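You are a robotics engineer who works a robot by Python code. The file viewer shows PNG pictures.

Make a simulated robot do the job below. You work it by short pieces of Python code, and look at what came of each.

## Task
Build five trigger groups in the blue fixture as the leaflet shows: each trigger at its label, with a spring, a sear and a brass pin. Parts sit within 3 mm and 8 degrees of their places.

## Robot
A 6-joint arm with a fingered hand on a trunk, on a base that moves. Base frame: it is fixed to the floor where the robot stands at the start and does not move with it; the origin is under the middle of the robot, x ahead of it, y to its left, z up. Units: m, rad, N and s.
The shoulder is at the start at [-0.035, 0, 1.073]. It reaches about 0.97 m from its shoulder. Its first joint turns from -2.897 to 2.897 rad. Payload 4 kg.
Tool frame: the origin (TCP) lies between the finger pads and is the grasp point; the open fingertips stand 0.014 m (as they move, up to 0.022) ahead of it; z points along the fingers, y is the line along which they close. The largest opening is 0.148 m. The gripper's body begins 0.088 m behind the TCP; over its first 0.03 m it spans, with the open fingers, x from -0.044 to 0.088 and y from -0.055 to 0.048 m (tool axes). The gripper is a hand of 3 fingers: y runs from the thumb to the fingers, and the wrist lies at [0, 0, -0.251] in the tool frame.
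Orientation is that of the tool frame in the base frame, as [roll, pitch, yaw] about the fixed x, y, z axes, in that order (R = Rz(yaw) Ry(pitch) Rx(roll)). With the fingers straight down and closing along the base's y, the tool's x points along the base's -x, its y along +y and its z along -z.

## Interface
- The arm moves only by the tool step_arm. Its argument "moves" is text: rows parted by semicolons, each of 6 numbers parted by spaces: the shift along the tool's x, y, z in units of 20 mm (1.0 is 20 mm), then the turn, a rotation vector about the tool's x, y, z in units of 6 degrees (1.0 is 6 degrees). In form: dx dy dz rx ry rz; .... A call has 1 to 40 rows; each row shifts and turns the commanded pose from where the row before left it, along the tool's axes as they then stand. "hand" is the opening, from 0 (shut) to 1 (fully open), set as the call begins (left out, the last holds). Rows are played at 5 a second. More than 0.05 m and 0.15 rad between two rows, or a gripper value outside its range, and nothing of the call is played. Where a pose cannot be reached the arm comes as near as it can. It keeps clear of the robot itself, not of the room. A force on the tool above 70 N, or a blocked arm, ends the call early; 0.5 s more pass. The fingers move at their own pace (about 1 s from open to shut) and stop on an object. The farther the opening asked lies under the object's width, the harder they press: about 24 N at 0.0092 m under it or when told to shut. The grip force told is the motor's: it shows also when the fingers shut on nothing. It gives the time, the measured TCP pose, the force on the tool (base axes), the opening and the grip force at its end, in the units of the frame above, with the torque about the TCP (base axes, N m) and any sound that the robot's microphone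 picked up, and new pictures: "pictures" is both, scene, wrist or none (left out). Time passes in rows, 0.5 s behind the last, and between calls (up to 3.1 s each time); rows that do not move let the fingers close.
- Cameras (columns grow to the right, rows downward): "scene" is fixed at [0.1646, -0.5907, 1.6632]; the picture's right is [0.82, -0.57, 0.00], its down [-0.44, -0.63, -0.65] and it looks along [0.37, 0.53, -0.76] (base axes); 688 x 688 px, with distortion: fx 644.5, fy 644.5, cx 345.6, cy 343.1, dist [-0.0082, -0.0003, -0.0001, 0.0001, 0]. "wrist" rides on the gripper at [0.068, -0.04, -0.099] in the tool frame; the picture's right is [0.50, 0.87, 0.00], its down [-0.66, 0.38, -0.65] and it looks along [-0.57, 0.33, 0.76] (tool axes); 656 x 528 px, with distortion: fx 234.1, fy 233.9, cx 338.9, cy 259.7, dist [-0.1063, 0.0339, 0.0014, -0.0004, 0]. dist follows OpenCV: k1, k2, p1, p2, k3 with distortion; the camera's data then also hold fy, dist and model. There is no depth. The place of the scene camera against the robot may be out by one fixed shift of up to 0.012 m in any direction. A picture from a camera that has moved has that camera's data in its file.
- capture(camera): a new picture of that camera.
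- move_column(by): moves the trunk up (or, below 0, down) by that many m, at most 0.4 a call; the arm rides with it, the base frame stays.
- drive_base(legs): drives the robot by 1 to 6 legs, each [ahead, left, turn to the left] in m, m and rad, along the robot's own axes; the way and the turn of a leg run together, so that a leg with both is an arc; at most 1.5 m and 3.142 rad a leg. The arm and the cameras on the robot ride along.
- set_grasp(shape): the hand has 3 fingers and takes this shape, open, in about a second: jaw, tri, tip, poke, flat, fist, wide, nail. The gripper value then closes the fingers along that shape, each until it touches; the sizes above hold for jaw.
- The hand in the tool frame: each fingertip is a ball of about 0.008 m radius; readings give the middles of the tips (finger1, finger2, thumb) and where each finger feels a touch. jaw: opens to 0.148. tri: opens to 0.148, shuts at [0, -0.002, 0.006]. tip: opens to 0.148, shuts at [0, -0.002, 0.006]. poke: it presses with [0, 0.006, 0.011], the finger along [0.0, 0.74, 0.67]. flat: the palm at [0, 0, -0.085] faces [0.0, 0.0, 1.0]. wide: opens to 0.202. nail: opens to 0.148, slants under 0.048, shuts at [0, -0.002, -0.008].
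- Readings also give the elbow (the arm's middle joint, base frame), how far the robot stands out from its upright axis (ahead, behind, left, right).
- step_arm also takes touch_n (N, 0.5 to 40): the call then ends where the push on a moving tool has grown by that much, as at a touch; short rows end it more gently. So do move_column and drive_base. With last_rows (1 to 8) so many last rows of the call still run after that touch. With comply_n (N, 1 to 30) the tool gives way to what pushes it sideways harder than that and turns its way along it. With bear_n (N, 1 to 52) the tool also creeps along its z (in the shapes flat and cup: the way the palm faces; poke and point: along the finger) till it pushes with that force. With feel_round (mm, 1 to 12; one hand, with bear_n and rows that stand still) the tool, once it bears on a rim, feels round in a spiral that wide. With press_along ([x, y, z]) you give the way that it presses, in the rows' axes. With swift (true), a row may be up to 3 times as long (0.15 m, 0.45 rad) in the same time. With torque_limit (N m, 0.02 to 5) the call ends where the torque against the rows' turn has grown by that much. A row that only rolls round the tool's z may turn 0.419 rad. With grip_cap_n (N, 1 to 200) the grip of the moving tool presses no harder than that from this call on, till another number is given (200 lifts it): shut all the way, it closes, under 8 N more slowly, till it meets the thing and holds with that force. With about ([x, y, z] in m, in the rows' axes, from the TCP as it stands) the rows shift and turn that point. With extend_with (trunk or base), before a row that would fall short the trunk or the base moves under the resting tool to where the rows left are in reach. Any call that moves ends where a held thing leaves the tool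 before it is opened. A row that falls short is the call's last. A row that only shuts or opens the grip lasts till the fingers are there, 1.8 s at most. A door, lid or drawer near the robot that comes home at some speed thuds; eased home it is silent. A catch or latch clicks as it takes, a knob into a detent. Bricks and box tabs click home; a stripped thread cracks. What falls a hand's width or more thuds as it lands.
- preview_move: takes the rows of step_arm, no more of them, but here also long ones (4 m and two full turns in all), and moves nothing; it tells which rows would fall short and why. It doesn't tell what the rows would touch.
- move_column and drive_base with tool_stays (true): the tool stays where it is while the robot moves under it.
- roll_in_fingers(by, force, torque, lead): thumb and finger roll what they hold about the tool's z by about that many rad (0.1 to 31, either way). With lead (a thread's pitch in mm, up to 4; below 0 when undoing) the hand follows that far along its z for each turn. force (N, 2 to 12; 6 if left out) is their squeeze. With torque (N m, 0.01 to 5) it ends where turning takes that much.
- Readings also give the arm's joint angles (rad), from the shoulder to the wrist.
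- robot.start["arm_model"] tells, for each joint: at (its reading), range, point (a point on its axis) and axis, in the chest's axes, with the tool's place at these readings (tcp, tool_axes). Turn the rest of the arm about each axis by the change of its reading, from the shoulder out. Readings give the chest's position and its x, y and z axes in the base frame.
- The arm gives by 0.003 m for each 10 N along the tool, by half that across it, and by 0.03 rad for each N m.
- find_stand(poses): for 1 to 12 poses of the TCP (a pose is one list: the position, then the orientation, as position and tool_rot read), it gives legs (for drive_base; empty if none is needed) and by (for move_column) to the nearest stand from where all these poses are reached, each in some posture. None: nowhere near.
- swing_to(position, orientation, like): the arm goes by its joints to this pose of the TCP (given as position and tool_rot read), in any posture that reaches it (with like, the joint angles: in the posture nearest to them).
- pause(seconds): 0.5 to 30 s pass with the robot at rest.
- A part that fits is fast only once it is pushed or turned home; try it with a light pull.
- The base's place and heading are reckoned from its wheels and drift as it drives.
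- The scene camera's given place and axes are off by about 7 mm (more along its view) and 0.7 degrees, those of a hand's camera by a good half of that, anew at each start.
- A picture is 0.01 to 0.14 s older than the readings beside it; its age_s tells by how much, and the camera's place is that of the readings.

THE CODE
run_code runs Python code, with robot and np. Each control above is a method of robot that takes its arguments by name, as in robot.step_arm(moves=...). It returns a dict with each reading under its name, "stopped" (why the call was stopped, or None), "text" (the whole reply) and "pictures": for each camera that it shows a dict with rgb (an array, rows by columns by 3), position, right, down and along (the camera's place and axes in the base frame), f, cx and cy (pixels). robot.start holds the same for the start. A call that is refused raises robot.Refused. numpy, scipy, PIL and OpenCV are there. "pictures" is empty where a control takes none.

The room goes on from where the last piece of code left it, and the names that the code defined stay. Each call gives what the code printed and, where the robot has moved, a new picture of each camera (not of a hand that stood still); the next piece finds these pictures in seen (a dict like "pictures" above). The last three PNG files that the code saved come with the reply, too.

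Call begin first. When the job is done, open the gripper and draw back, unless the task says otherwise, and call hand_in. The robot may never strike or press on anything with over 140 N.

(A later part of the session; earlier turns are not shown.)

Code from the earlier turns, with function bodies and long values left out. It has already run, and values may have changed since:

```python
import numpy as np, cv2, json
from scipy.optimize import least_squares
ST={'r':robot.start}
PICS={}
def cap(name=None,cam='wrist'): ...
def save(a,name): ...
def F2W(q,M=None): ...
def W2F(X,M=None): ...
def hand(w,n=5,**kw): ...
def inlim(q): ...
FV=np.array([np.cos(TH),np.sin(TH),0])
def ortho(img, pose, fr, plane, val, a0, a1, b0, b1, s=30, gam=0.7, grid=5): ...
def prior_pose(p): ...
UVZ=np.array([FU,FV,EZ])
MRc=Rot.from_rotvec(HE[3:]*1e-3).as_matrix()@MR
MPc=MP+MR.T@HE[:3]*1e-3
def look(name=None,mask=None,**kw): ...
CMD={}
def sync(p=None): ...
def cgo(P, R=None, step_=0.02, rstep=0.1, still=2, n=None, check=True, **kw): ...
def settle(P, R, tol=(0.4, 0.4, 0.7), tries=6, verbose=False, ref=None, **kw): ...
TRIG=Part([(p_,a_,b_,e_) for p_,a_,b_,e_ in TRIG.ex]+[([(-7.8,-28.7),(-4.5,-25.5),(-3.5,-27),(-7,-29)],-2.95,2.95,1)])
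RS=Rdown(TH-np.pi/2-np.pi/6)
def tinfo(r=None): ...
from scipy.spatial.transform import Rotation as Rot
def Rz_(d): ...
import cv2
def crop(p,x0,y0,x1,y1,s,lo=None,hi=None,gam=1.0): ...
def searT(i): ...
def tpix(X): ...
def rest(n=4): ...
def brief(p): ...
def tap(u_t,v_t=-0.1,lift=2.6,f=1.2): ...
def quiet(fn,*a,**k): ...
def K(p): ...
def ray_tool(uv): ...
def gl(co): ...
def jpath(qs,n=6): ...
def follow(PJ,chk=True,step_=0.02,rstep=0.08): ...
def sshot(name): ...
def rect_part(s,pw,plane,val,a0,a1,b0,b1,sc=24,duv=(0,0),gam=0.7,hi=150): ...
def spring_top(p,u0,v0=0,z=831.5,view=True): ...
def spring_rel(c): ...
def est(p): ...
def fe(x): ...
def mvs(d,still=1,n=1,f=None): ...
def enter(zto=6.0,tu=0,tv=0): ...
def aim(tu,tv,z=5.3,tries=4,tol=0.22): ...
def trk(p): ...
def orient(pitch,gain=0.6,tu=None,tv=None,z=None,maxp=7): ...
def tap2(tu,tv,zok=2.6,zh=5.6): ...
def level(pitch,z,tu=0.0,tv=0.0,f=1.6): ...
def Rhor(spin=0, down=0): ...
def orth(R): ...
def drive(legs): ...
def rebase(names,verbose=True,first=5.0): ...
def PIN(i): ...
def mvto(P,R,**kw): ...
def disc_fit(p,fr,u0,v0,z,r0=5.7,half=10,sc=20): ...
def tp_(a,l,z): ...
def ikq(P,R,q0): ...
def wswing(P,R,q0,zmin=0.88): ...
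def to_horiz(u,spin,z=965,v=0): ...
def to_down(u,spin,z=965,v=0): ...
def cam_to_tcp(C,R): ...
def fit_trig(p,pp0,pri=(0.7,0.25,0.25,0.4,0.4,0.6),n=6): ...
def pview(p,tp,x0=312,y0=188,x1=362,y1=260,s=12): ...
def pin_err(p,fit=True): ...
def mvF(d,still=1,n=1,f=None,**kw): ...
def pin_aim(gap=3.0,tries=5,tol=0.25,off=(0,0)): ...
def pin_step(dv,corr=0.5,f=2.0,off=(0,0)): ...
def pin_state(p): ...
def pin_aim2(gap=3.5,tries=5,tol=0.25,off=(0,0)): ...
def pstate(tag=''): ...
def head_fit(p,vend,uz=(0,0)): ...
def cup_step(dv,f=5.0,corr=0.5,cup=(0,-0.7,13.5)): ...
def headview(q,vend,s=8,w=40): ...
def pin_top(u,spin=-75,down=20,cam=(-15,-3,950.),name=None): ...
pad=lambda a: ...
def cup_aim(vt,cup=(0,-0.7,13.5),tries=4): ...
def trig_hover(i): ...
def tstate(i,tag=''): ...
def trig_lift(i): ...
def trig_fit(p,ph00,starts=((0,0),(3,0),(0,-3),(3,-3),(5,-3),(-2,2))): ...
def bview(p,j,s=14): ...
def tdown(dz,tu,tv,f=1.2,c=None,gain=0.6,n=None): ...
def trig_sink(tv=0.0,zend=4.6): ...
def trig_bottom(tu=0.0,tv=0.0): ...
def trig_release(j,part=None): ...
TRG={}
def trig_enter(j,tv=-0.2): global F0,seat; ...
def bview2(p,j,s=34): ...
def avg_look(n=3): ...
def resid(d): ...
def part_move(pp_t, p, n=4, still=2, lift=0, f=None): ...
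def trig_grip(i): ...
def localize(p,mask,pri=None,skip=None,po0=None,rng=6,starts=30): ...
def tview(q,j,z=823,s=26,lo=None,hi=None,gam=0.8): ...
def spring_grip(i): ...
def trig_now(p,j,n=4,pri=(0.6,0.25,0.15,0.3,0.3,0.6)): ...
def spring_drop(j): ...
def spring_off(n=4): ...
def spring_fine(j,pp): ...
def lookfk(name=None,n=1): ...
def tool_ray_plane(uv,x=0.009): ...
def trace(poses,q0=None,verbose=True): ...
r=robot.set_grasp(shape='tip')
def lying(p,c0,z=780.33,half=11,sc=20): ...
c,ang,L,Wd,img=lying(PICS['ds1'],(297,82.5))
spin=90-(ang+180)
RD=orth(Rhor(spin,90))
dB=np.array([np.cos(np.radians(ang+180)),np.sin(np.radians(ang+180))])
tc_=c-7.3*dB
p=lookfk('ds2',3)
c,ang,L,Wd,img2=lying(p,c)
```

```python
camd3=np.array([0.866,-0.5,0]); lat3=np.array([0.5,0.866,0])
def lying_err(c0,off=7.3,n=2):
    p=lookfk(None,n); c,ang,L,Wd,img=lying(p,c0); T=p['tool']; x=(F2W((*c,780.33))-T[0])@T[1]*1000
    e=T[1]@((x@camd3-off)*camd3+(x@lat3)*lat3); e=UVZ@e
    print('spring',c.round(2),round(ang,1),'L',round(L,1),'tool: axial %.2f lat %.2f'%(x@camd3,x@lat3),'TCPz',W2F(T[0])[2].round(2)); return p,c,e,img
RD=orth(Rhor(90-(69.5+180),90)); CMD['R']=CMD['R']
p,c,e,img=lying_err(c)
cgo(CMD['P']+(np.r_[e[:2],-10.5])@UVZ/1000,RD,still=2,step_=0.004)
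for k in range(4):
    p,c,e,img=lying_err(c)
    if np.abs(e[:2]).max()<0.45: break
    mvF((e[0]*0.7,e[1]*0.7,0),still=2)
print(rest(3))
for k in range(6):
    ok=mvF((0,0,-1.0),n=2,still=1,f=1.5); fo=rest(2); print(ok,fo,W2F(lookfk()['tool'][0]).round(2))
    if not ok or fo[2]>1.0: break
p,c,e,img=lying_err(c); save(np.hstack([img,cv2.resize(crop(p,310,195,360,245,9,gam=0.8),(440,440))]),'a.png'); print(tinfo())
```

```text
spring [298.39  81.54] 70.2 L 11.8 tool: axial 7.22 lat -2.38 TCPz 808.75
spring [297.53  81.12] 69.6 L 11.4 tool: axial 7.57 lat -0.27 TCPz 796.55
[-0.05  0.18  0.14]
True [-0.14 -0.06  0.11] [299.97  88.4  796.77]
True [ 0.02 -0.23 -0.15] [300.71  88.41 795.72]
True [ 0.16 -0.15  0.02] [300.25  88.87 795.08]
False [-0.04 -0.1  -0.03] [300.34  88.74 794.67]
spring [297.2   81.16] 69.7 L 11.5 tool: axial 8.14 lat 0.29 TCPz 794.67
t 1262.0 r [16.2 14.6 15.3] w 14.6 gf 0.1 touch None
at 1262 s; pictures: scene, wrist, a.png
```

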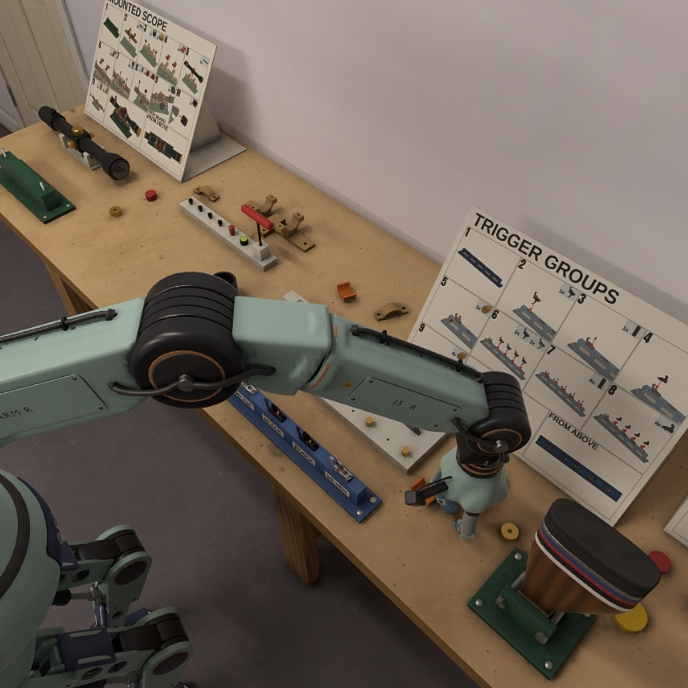

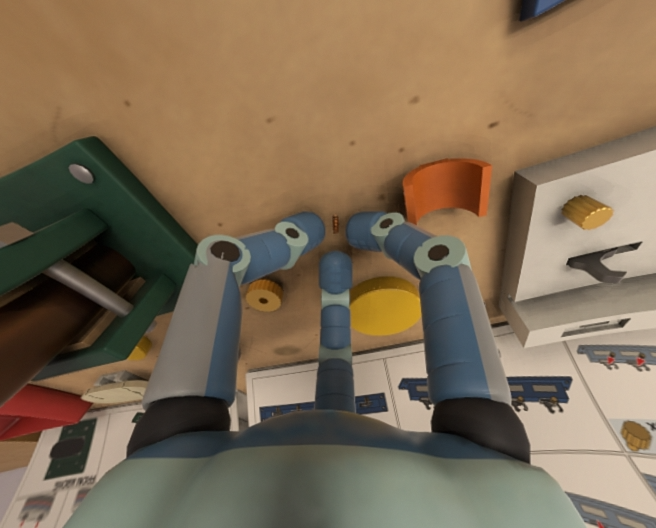

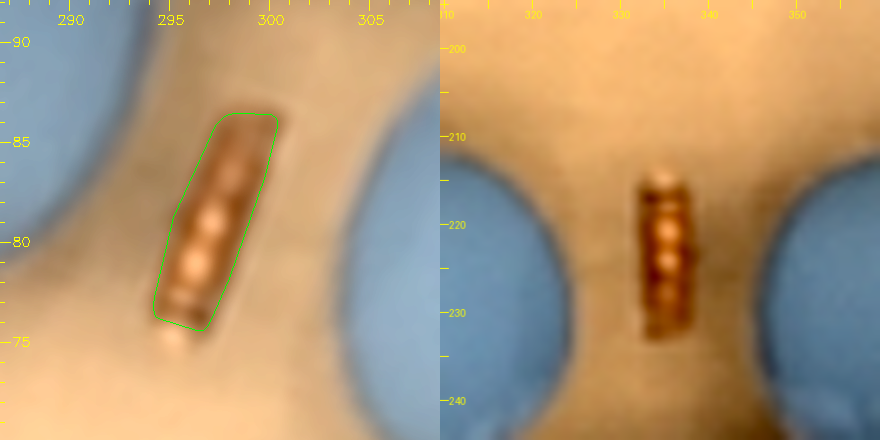

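```python
mvF((*(dB*1.3),0.3),still=2); p,c,e,img=lying_err(c,off=6.9)
for k in range(3):
    if np.abs(e[:2]).max()<0.4: break
    mvF((e[0]*0.7,e[1]*0.7,0),still=2); p,c,e,img=lying_err(c,off=6.9)
for k in range(6):
    mvF((0,0,-0.6),n=1,still=1); fo=rest(2); print(fo,W2F(lookfk()['tool'][0]).round(2),tinfo())
    if fo[2]>2.0: break
p,c,e,img=lying_err(c,off=6.9); save(np.hstack([img,cv2.resize(crop(p,310,195,360,245,9,gam=0.8),(440,440))]),'a.png')
```

```text
spring [298.26  80.55] 69.9 L 11.4 tool: axial 7.65 lat -0.18 TCPz 794.25
spring [296.97  81.57] 70.3 L 11.5 tool: axial 7.20 lat 0.78 TCPz 793.97
spring [298.46  79.31] 68.8 L 11.1 tool: axial 7.11 lat -0.80 TCPz 794.17
spring [296.87  83.01] 68.8 L 12.0 tool: axial 6.28 lat 0.70 TCPz 795.46
[-0.33 -0.18  0.32] [299.74  88.7  795.47] t 1266.0 r [16.2 14.6 15.3] w 14.5 gf 0.0 touch None
[-0.43 -0.44  2.17] [300.12  88.38 794.41] t 1267.3 r [16.2 14.6 15.3] w 15.8 gf 0.1 touch [None, [-9.8, 8.1, 14.7], [-1.0, -16.7, 15.7]]
spring [297.54  82.88] 69.5 L 11.9 tool: axial 5.99 lat 0.49 TCPz 794.41
at 1267 s; pictures: scene, wrist, a.png
```

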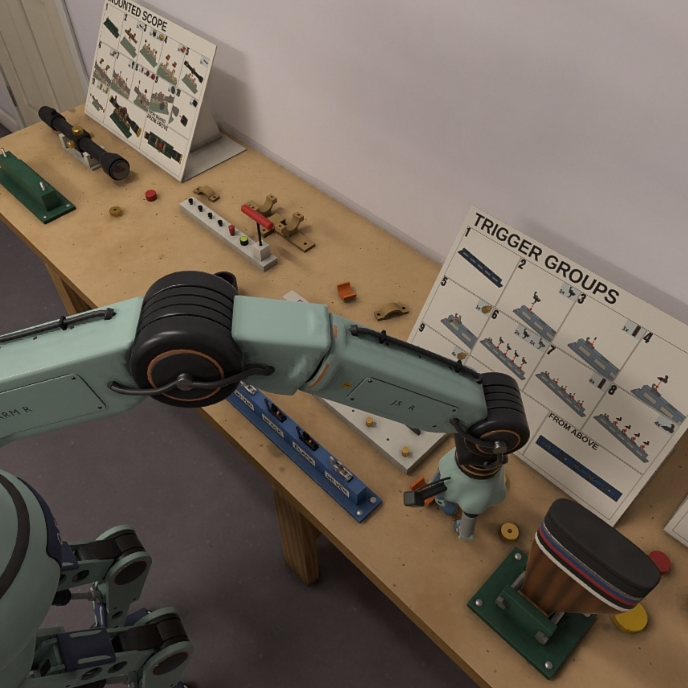

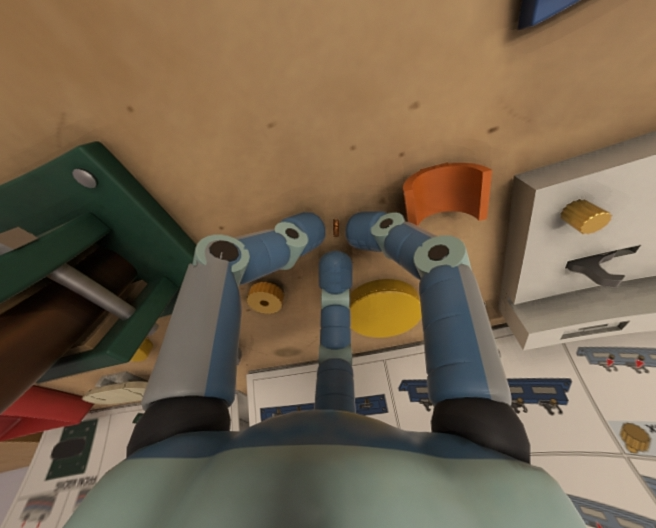

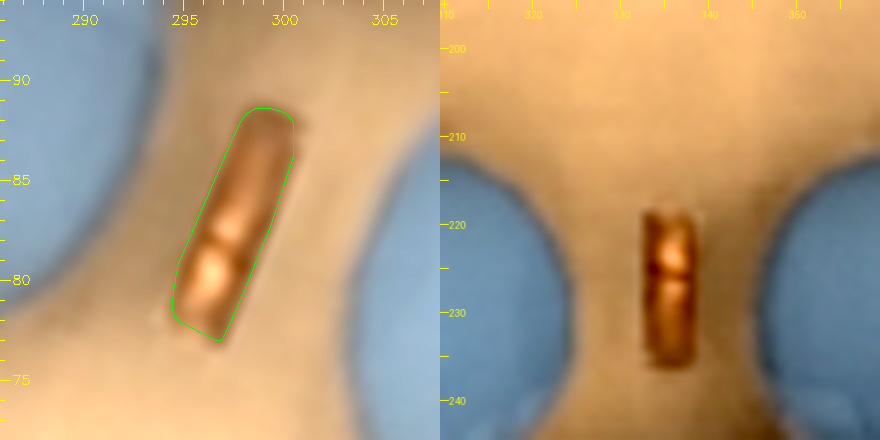

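```python
def lying_tool(p,zt=13.7):
    # spring centre in the tool frame, on the plane z=zt
    q=dict(p); T=p['tool']; zz=W2F(T[0])[2]-zt
    c2,ang,L,Wd,img=lying(q,(297.5,82),z=zz); x=(F2W((*c2,zz))-T[0])@T[1]*1000
    print('axial %.2f lat %.2f L %.1f'%(x@camd3,x@lat3,L)); return x@camd3,x@lat3
lying_tool(p)
for it in range(4):
    ax,la=lying_tool(lookfk(None,2))
    if 6.75<ax<7.6 and abs(la)<0.8: break
    d=UVZ@(RD@((ax-7.15)*camd3+la*0.6*lat3))
    mvF((0,0,1.2),still=0); mvF((d[0]*0.8,d[1]*0.8,0),still=1); mvF((0,0,-1.2),n=2,still=1); print(rest(2),tinfo())
p=lookfk(None,2); lying_tool(p); print(rest(3),tinfo())
```

```text
axial 6.23 lat 0.50 L 11.8
axial 6.20 lat 0.48 L 11.9
[ 0.75 -0.38  2.35] t 1269.7 r [16.2 16.  14.3] w 15.7 gf 0.1 touch [None, None, [-1.2, -16.7, 14.8]]
axial 7.01 lat 0.25 L 11.7
axial 6.98 lat 0.26 L 11.6
[ 0.28 -0.01  2.78] t 1271.0 r [16.2 16.  14.3] w 14.0 gf 0.1 touch [None, [-12.0, 7.8, 14.8], [-1.0, -17.5, 14.5]]
at 1271 s; pictures: scene, wrist
```

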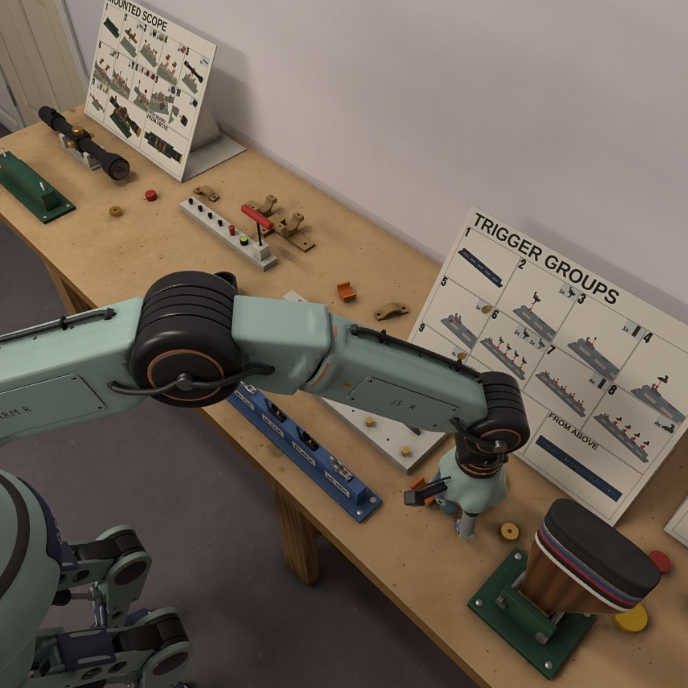

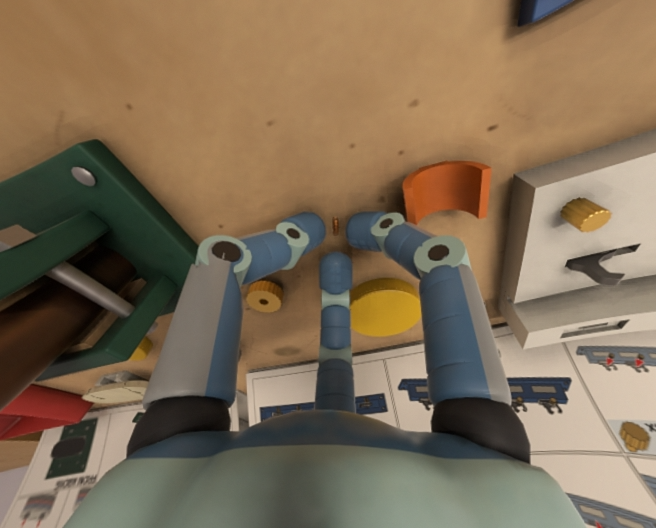

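```python
ims=[crop(p,310,195,360,250,8,gam=0.8)]
hand(0.0,8,grip_cap_n=5,bear_n=3); print(tinfo(),ST['r'].get('mean force'),ST['r']['stopped']); print(ST['r']['fingertips'])
p=lookfk(None,2); ims.append(crop(p,310,195,360,250,8,gam=0.8)); CMD['P']=p['tool'][0].copy()
print(W2F(p['tool'][0]))
save(np.hstack(ims),'a.png')
```

```text
t 1272.7 r [7.  7.3 6.3] w 0.0 gf 4.7 touch None [0.99, -0.67, 3.48] None
[[0.0058, 0.004, 0.0071], [-0.0058, 0.0044, 0.0068], [-0.0006, -0.0063, 0.0068]]
[300.6853  88.8505 795.8246]
at 1274 s; pictures: scene, wrist, a.png
```

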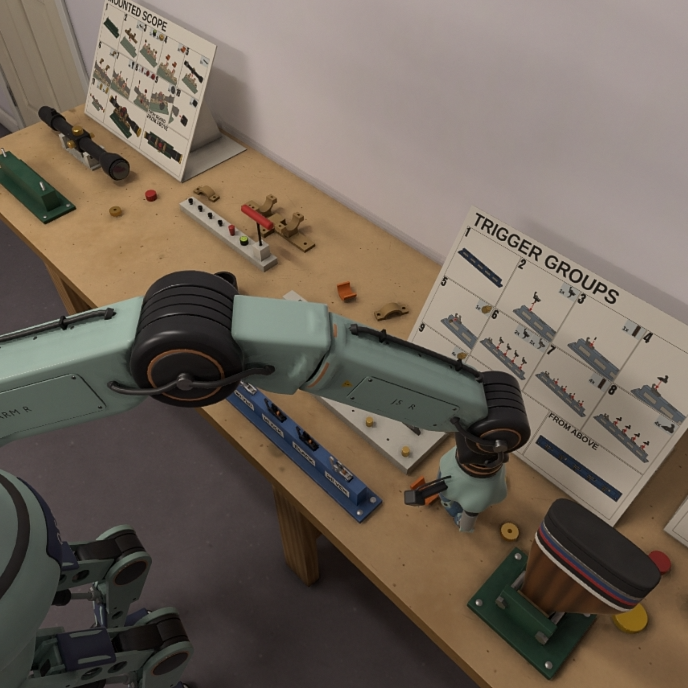

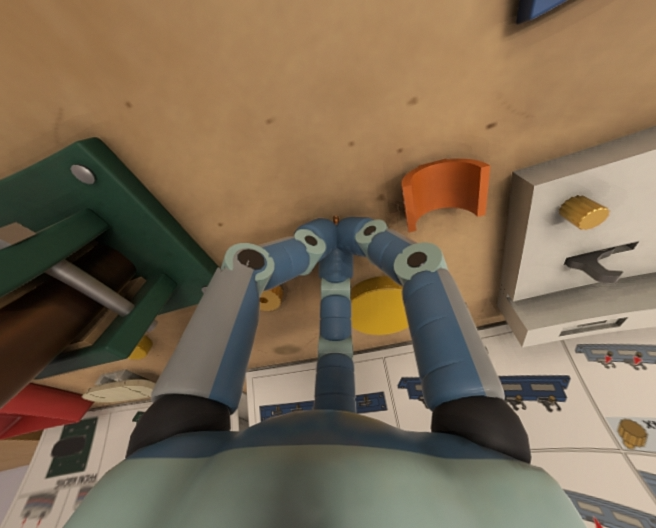

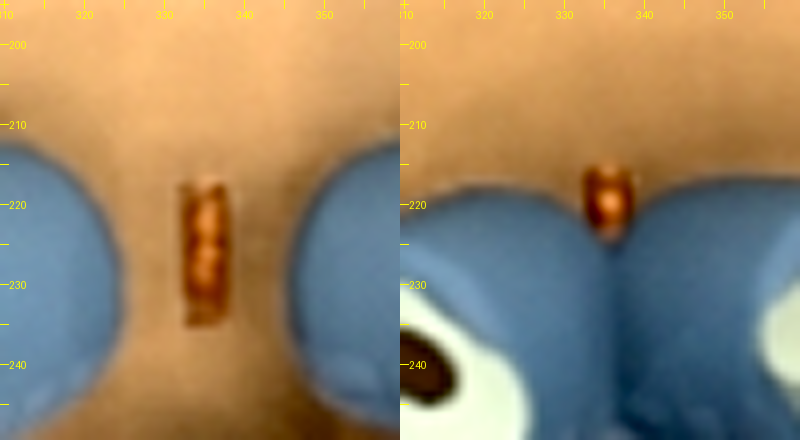

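```python
ims=[crop(p,315,195,355,240,10,gam=0.8)]
for dz in (2,2.5):
    mvF((0,0,dz),n=2,still=2); p=lookfk(None,2); print(tinfo(),W2F(p['tool'][0])); ims.append(crop(p,315,195,355,240,10,gam=0.8))
save(np.hstack(ims),'a.png')
```

```text
t 1276.8 r [7.  7.3 6.3] w 0.0 gf 4.9 touch None [301.5779  87.2408 796.6618]
t 1279.0 r [7.  7.3 6.3] w 0.0 gf 5.5 touch None [300.8384  88.9544 798.6591]
at 1280 s; pictures: scene, wrist, a.png
```

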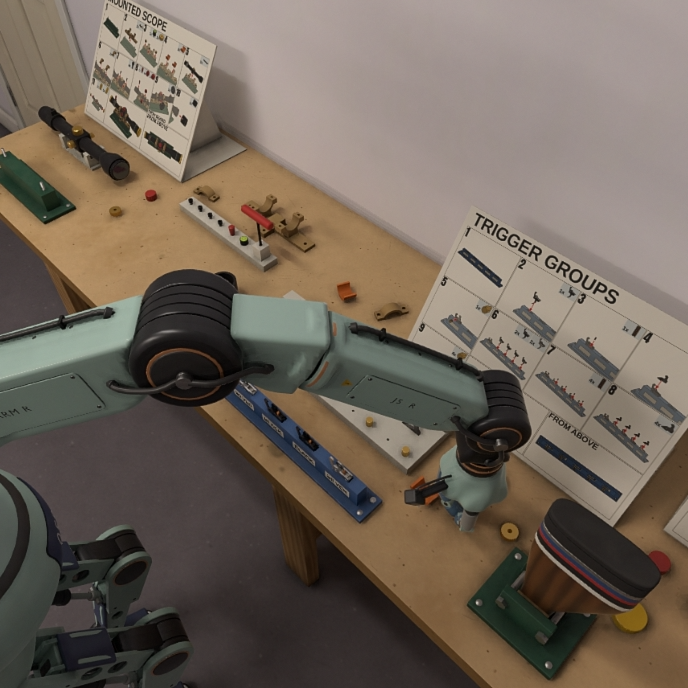

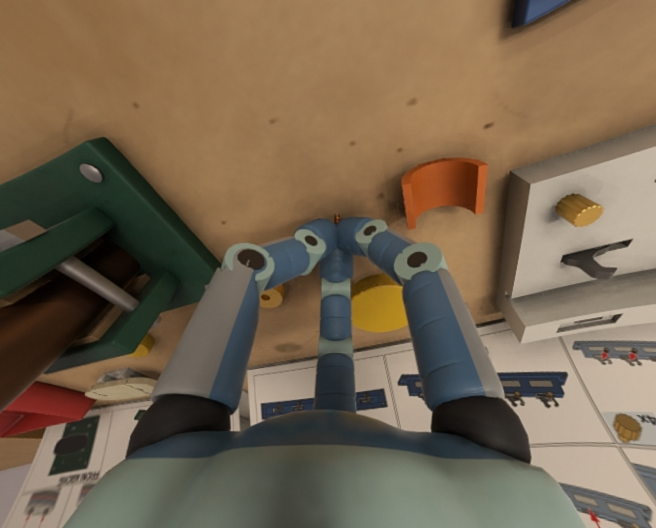

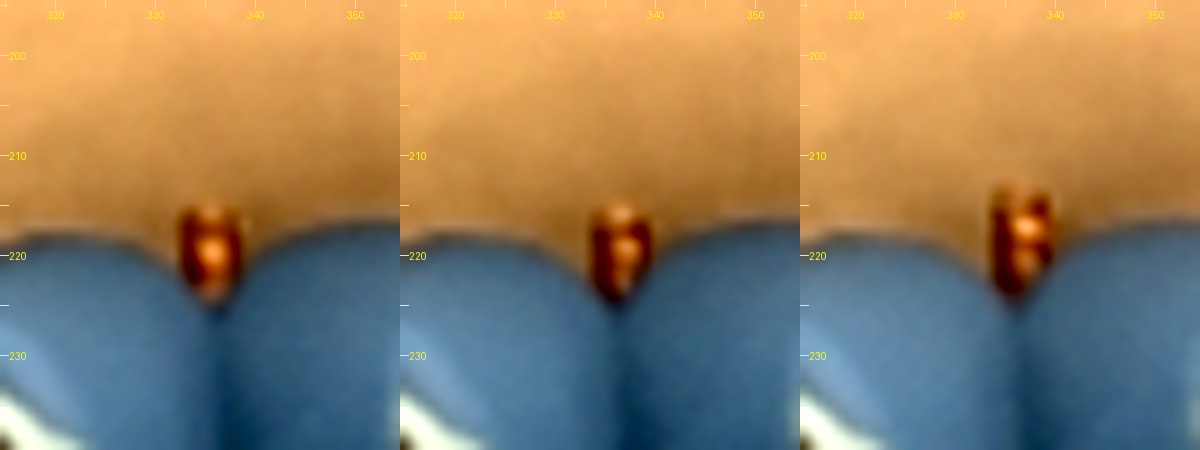

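```python
def press_lift(N,capn):
    ims=[]
    hand(0.0,2,grip_cap_n=capn); print(tinfo())
    for k in range(12):
        mvF((0,0,-1.0),n=1,still=1); fo=rest(2)
        if fo[2]>N-1.5: break
    p=lookfk(None,2); print('pressed',fo,W2F(p['tool'][0]).round(2),tinfo(),ST['r']['fingertips']); ims.append(crop(p,315,195,355,240,10,gam=0.8))
    for k in range(12):
        mvF((0,0,1.5),n=2,still=0); fo=rest(2)
        if fo[2]<0.6: break
    p=lookfk(None,2); print('free',fo,W2F(p['tool'][0]).round(2),tinfo()); ims.append(crop(p,315,195,355,240,10,gam=0.8))
    mvF((0,0,2.5),n=2,still=2); p=lookfk(None,2); print(tinfo(),W2F(p['tool'][0]).round(2)); ims.append(crop(p,315,195,355,240,10,gam=0.8))
    return np.hstack(ims)
save(press_lift(10,24),'a.png')
```

```text
t 1283.1 r [6.  6.2 5.2] w 0.0 gf 24.0 touch None
pressed [-1.3  -1.   10.77] [300.56  87.1  793.78] t 1296.0 r [5.  6.2 4.2] w 0.0 gf 23.8 touch None [[0.0048, 0.0014, 0.0057], [-0.0048, 0.004, 0.0062], [-0.0001, -0.0042, 0.0059]]
free [ 0.01 -0.32  0.59] [300.1   88.05 795.46] t 1299.9 r [5.  8.1 4.2] w 0.0 gf 23.9 touch None
t 1300.8 r [5.  8.1 4.2] w 0.0 gf 24.6 touch None [300.84  88.08 797.49]
at 1301 s; pictures: scene, wrist, a.png
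```

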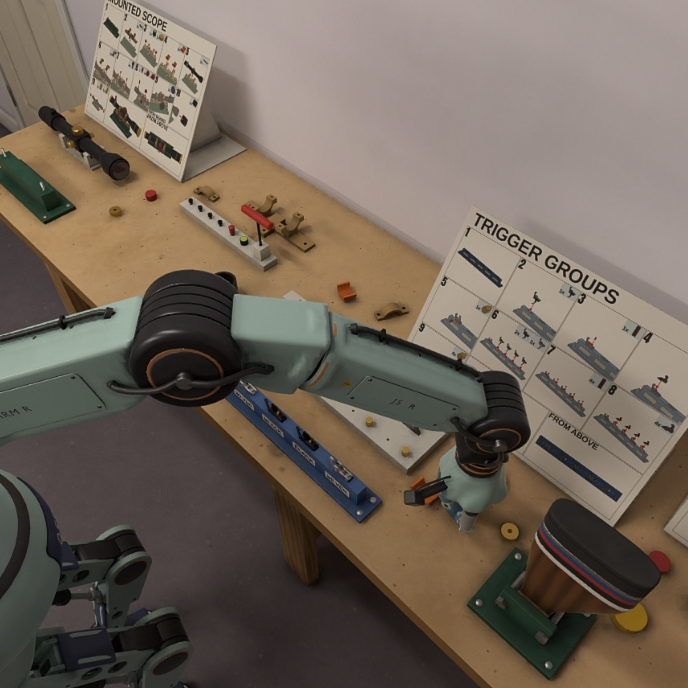

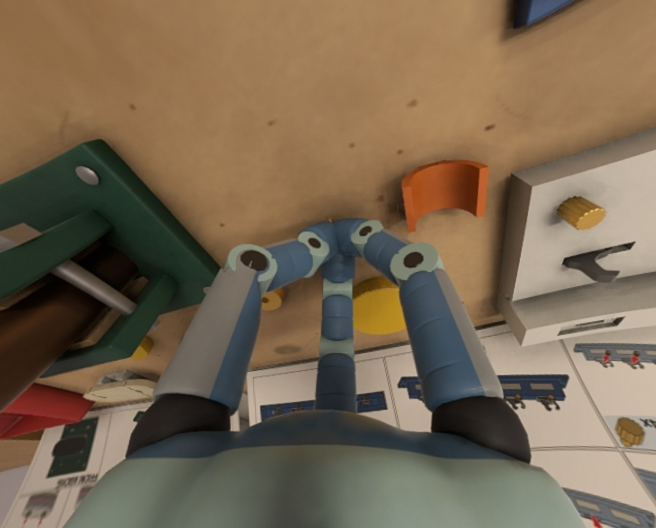

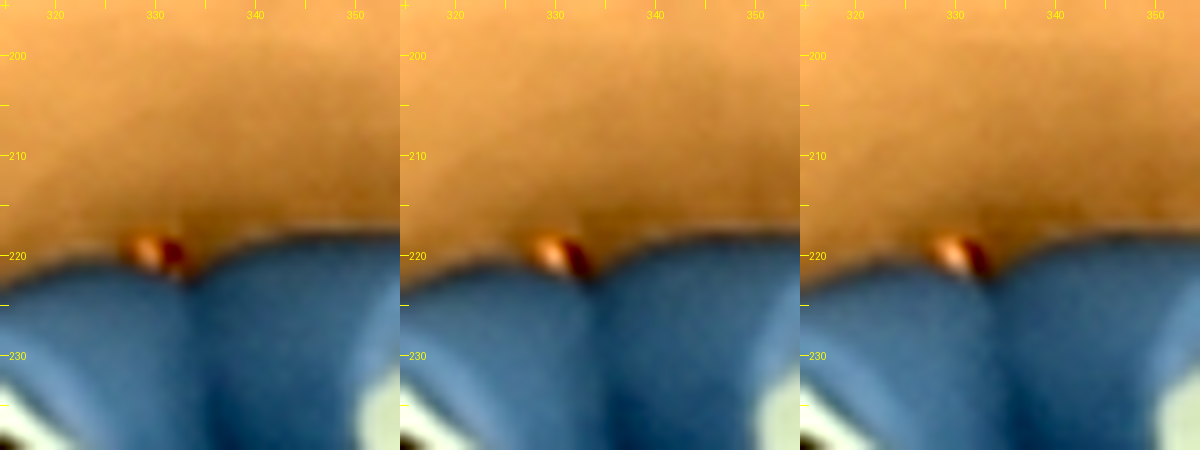

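```python
ims=[]
mvF((0,0,4),n=2,still=2); p=lookfk(None,3); print(tinfo(),W2F(p['tool'][0]).round(2),ST['r']['fingertips']); ims.append(crop(p,315,200,355,245,12,gam=0.8))
rest(15); p=lookfk('ds3',3); print(tinfo(),W2F(p['tool'][0]).round(2),ST['r']['fingertips']); ims.append(crop(p,315,200,355,245,12,gam=0.8))
save(np.hstack(ims),'a.png'); save(crop(p,280,190,390,300,8,gam=0.8),'b.png')
```

```text
t 1301.7 r [5.  8.1 4.2] w 0.0 gf 23.6 touch None [299.69  88.12 802.  ] [[0.0048, 0.0014, 0.0057], [-0.0059, 0.0056, 0.0054], [-0.0001, -0.0042, 0.0059]]
t 1305.0 r [5.  8.1 4.2] w 0.0 gf 24.0 touch None [299.68  88.12 801.91] [[0.0048, 0.0014, 0.0057], [-0.0059, 0.0056, 0.0054], [-0.0001, -0.0042, 0.0059]]
at 1305 s; pictures: scene, wrist, a.png, b.png
```

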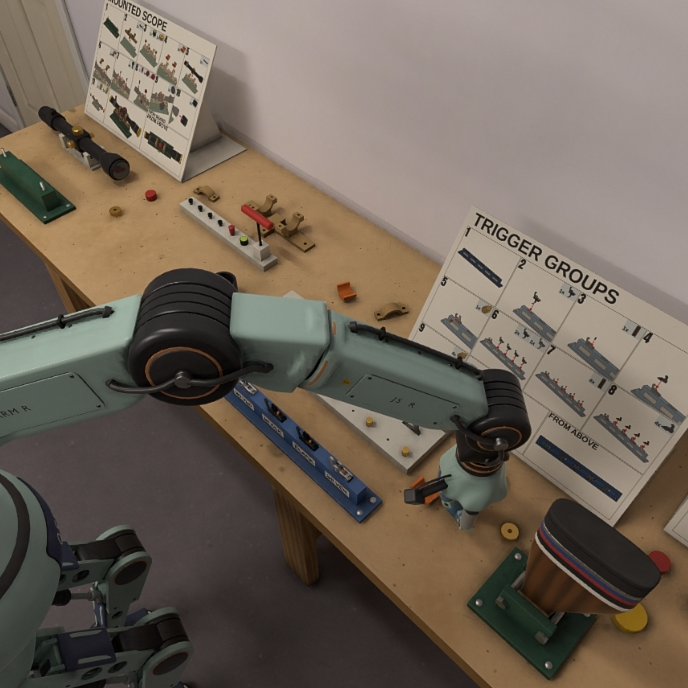

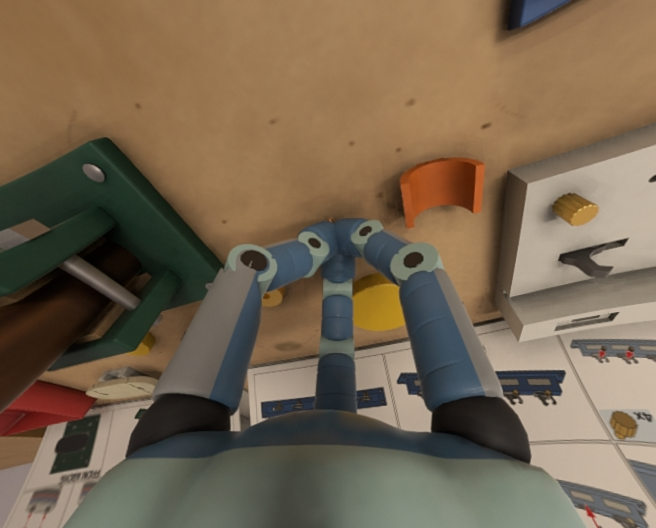

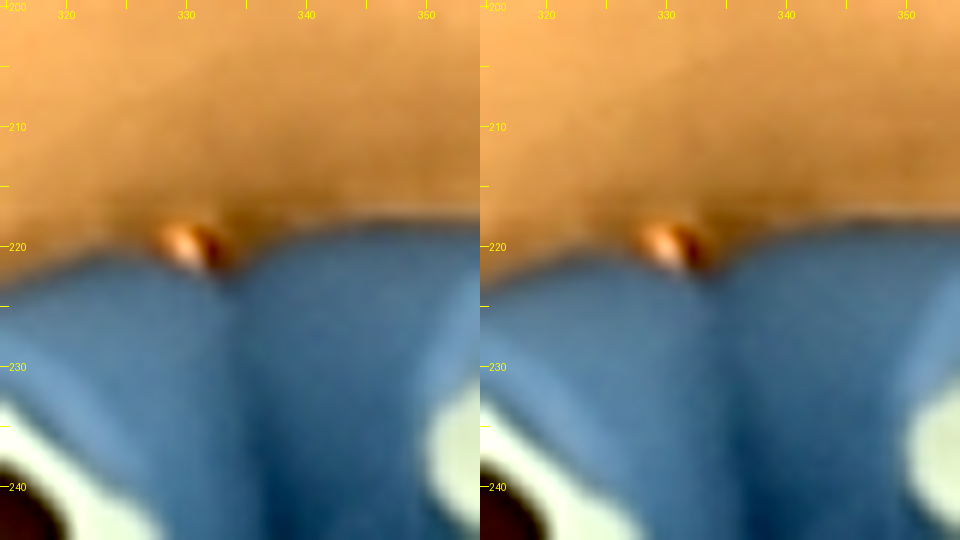

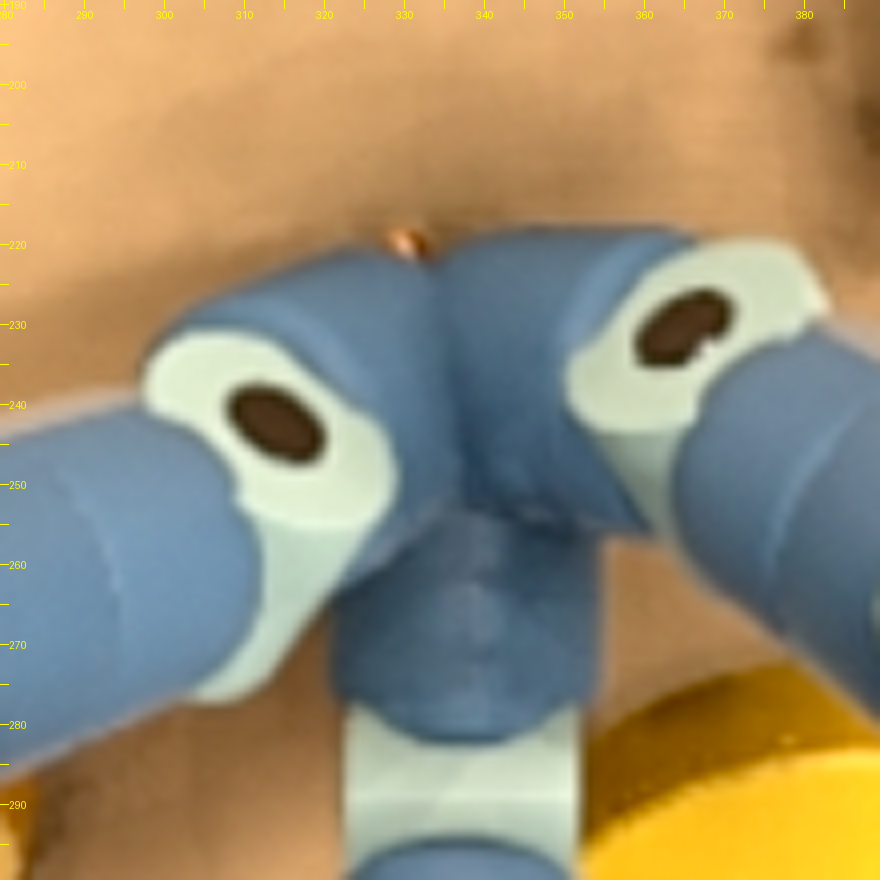

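```python
def finger_pts(P,R,rb,shape='tip'):
    out=[]
    for a in (30,150,270):
        d=np.array([np.cos(np.radians(a)),np.sin(np.radians(a)),0]); z=np.array([0,0,1.])
        K_=[(rb,7),(rb+8,-13),(rb+29.5,-38),(39,-88)] if shape=='tip' else [(rb,-8.2),(rb+19.5,-13.6),(rb+41.5,-38),(39,-88)]
        for (r0,z0),(r1,z1) in zip(K_[:-1],K_[1:]):
            for t in np.linspace(0,1,10): out.append(P+R@((r0+(r1-r0)*t)*d+(z0+(z1-z0)*t)*z)/1000)
    return np.array(out)
def clear(P,R,rb,js=(3,4),shape='tip'):
    Fp=finger_pts(P,R,rb,shape); res=[]
    for j in js:
        X=TRIG.X[TRIG.X[:,2]>-0.5]@TRG[j][0].T/1000+TRG[j][1]
        res.append(round(np.linalg.norm(Fp[:,None]-X[None],axis=2).min()*1000-9,1))
    return res
for spin in (-180,-160,-140):
    R=orth(Rhor(spin,90))
    print(spin,[(u,clear(F2W((u,0,838.5)),R,12.5)) for u in (104,106,108,110,112)])
R=orth(Rhor(180,7))
for u in (104,106,108,110,112):
    P=F2W((u,-8.5,831.4))-R@(np.array([0,0,7.])+4.2*camd3)/1000; print(u,W2F(P).round(1),clear(P,R,8.5),clear(P,R,12.5))
```

```text
-180 [(104, [np.float64(-3.4), np.float64(-3.0)]), (106, [np.float64(-1.9), np.float64(-4.2)]), (108, [np.float64(-0.2), np.float64(-5.0)]), (110, [np.float64(1.5), np.float64(-5.5)]), (112, [np.float64(3.3), np.float64(-6.1)])]
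-160 [(104, [np.float64(-4.7), np.float64(3.3)]), (106, [np.float64(-3.2), np.float64(2.0)]), (108, [np.float64(-1.6), np.float64(0.9)]), (110, [np.float64(0.1), np.float64(-0.1)]), (112, [np.float64(1.9), np.float64(-1.0)])]
-140 [(104, [np.float64(-4.6), np.float64(9.1)]), (106, [np.float64(-3.1), np.float64(7.2)]), (108, [np.float64(-1.5), np.float64(5.3)]), (110, [np.float64(0.1), np.float64(3.5)]), (112, [np.float64(1.9), np.float64(1.8)])]
104 [104.  -14.9 836.4] [np.float64(-0.1), np.float64(8.0)] [np.float64(-3.3), np.float64(5.5)]
106 [106.  -14.9 836.4] [np.float64(1.6), np.float64(6.2)] [np.float64(-1.9), np.float64(3.7)]
108 [108.  -14.9 836.4] [np.float64(3.3), np.float64(4.3)] [np.float64(-0.2), np.float64(1.9)]
110 [110.  -14.9 836.4] [np.float64(5.1), np.float64(2.5)] [np.float64(1.5), np.float64(0.1)]
112 [112.  -14.9 836.4] [np.float64(6.9), np.float64(0.7)] [np.float64(3.4), np.float64(-1.6)]
at 1305 s; pictures: none, as the robot has not moved
```

```python
for spin in (-180,-160,-140):
    R=orth(Rhor(spin,90))
    print(spin,[(u,float(clear(F2W((u,0,838.5)),R,12.5,js=(4,))[0])) for u in (174,176,178,180)])
for yaw in (0,15,25):
  R=Rz_(yaw)@orth(Rhor(180,7))
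  for u in (174,176,178,180):
    P=F2W((u,-8.5,831.4))-R@(np.array([0,0,7.])+4.2*camd3)/1000; print(yaw,u,W2F(P).round(1),clear(P,R,8.5,js=(4,)),clear(P,R,12.5,js=(4,)))
print(UVZ@Rz_(15)@np.array(FV))
```

```text
-180 [(174, -5.1), (176, -3.7), (178, -2.2), (180, -0.6)]
-160 [(174, -6.0), (176, -4.9), (178, -3.4), (180, -1.9)]
-140 [(174, -6.0), (176, -4.8), (178, -3.4), (180, -1.8)]
0 174 [174.  -14.9 836.4] [np.float64(-1.9)] [np.float64(-4.7)]
0 176 [176.  -14.9 836.4] [np.float64(-0.4)] [np.float64(-3.7)]
0 178 [178.  -14.9 836.4] [np.float64(1.2)] [np.float64(-2.2)]
0 180 [180.  -14.9 836.4] [np.float64(3.0)] [np.float64(-0.6)]
15 174 [175.7 -14.7 836.4] [np.float64(-0.7)] [np.float64(-2.0)]
15 176 [177.7 -14.7 836.4] [np.float64(0.7)] [np.float64(-1.2)]
15 178 [179.7 -14.7 836.4] [np.float64(2.2)] [np.float64(-0.1)]
15 180 [181.7 -14.7 836.4] [np.float64(3.9)] [np.float64(1.3)]
25 174 [176.7 -14.3 836.4] [np.float64(0.4)] [np.float64(-0.2)]
25 176 [178.7 -14.3 836.4] [np.float64(1.7)] [np.float64(0.6)]
25 178 [180.7 -14.3 836.4] [np.float64(3.2)] [np.float64(1.7)]
25 180 [182.7 -14.3 836.4] [np.float64(4.8)] [np.float64(2.9)]
[-0.2588  0.9659  0.    ]
at 1305 s; pictures: none, as the robot has not moved
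```

```python
RL=orth(Rhor(-155,90))
so=(4.7*camd3-1.3*lat3+np.array([0,0,14.]))/1000   # spring's middle in the tool frame
cgo(F2W((298,86,880)),RD,step_=0.012,still=0)
Pl=F2W((110.0,-3.5,824.2))-RL@so; print(W2F(Pl).round(1),clear(Pl,RL,10.5))
cgo(np.r_[Pl[:2],0.880],RL,step_=0.015,still=1)
p=sync(); CMD['R']=RL.copy(); ims=[crop(p,315,200,355,245,10,gam=0.8)]
p,e=settle(Pl+[0,0,0.012],RL,tol=(0.7,0.7,1.2),step_=0.006,tries=4); print(e.round(2),p['q'])
p,e=settle(Pl+[0,0,0.003],RL,tol=(0.6,0.6,1.0),step_=0.003,tries=4,touch_n=2); print(e.round(2),rest(2))
ims.append(crop(p,315,200,355,245,10,gam=0.8)); save(np.hstack(ims),'a.png')
```

```text
[110.8   1.3 838.2] [np.float64(2.8), np.float64(-1.0)]
[-0.71 -0.02 -0.16] {'n': 482, 'inl': 0.89, 'd': [-0.8, -0.0, -0.6, -0.6, -0.1, -1.3], 'sd': [0.16, 0.29, 0.25]}
[-0.3  -0.01  0.28] [-0.36  0.02 -0.22]
at 1316 s; pictures: scene, wrist, a.png
```

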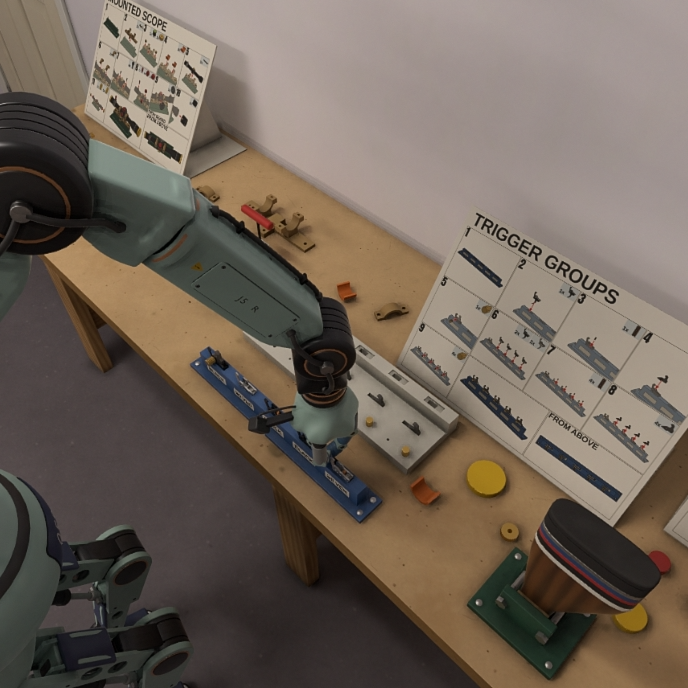

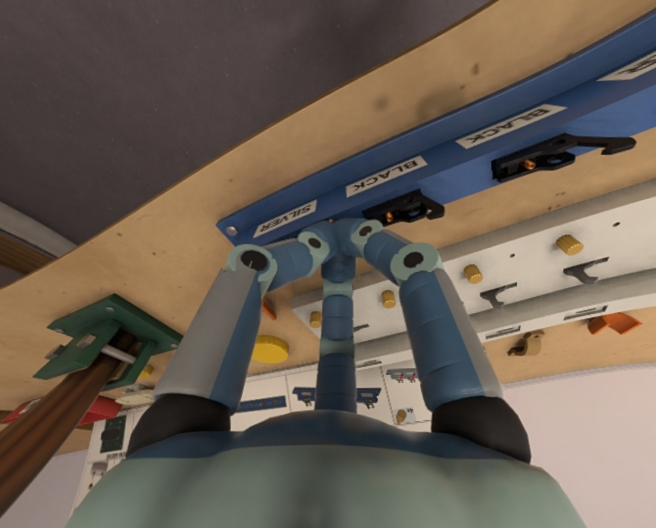

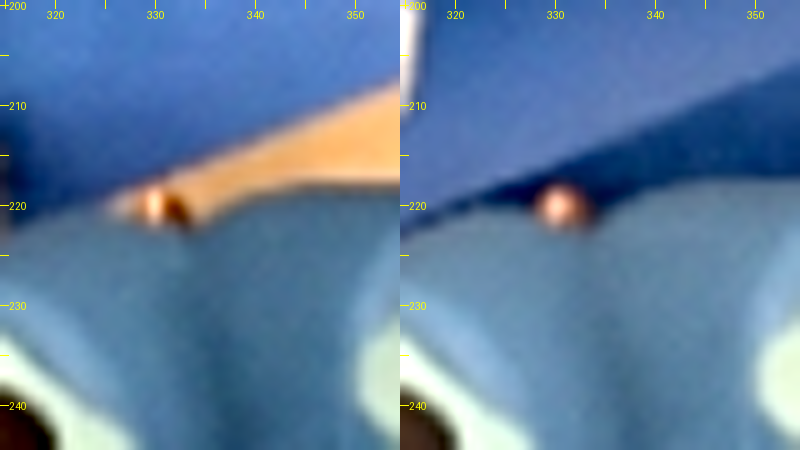

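```python
mvF((-1.2,0.8,0),still=2); ims=[]
for k in range(6):
    ok=mvF((0,0,-0.9),n=1,still=1,f=2.0); fo=rest(2); p=look(); print(ok,fo,W2F(p['tool'][0]).round(2))
    if fo[2]>1.0 or (not ok and W2F(p['tool'][0])[2]<839.2): break
ims.append(crop(p,315,200,355,245,10,gam=0.8))
hand(0.0,5,grip_cap_n=2); p=look(); print(tinfo(),rest(2),W2F(p['tool'][0]).round(2)); ims.append(crop(p,315,200,355,245,10,gam=0.8))
save(np.hstack(ims),'a.png')
```

```text
True [ 0.2   0.14 -0.23] [109.96   2.09 840.57]
True [-0.16  0.04  0.52] [109.88   1.98 839.97]
False [0.19 0.11 0.91] [109.89   1.98 839.9 ]
False [-0.08 -0.03  0.5 ] [109.88   1.97 839.89]
False [0.02 0.15 0.87] [109.87   1.96 839.9 ]
False [-0.   -0.19  0.64] [109.91   1.98 839.9 ]
t 1327.3 r [6.9 8.3 6. ] w 0.0 gf 2.1 touch None [-0.37 -0.22  2.48] [109.74   1.84 840.47]
at 1329 s; pictures: scene, wrist, a.png
```

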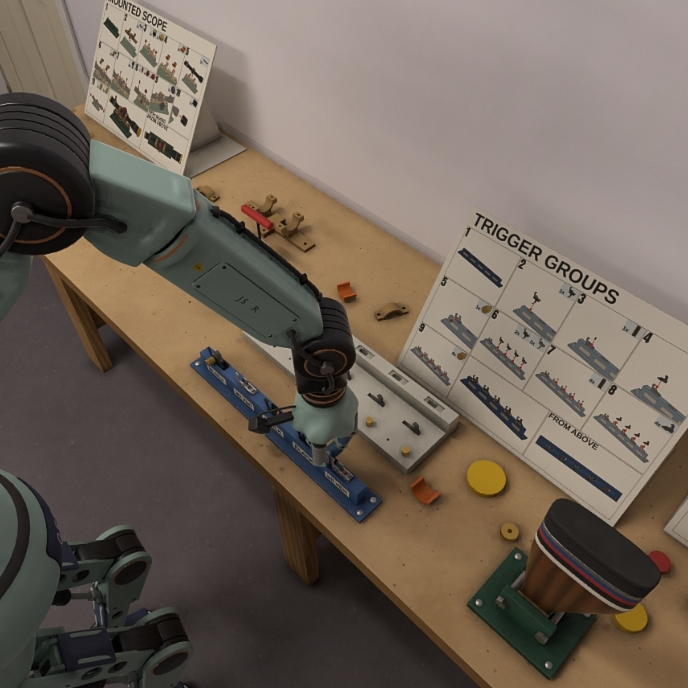

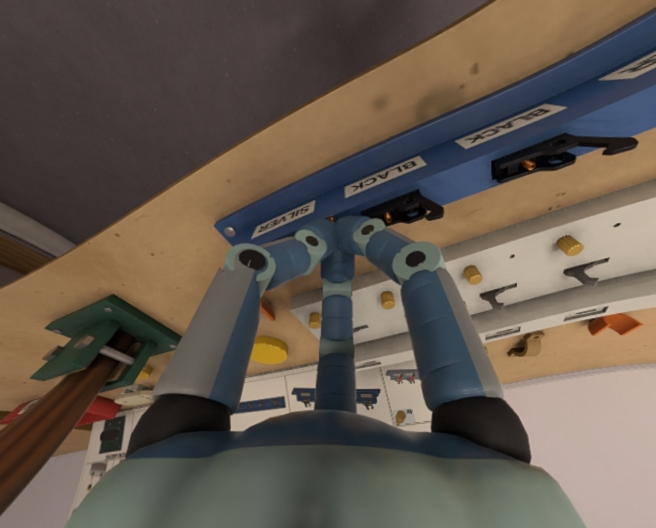

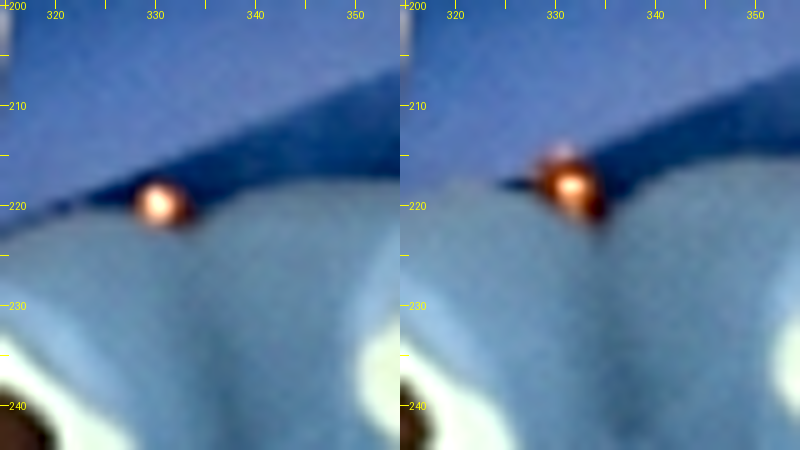

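```python
ims=[]
for dz in (1.5,2,4):
    mvF((0,0,dz),n=2,still=2); p=look(); print(rest(2),W2F(p['tool'][0]).round(2)); ims.append(crop(p,315,195,355,240,9,gam=0.8))
mvF((0,0,24),n=4,still=2); p=avg_look(3); PICS['ds4']=p
save(np.hstack(ims),'a.png'); save(ortho(p['rgb'],p['pose'],F2W,'z',824.2,85,135,-18,14,20,0.6),'b.png')
```

```text
[-0.12  0.06  0.6 ] [109.58   1.73 840.59]
[ 0.22 -0.36 -0.28] [109.34   1.83 842.09]
[ 0.47  0.21 -0.06] [108.92   2.42 846.7 ]
at 1343 s; pictures: scene, wrist, a.png, b.png
```

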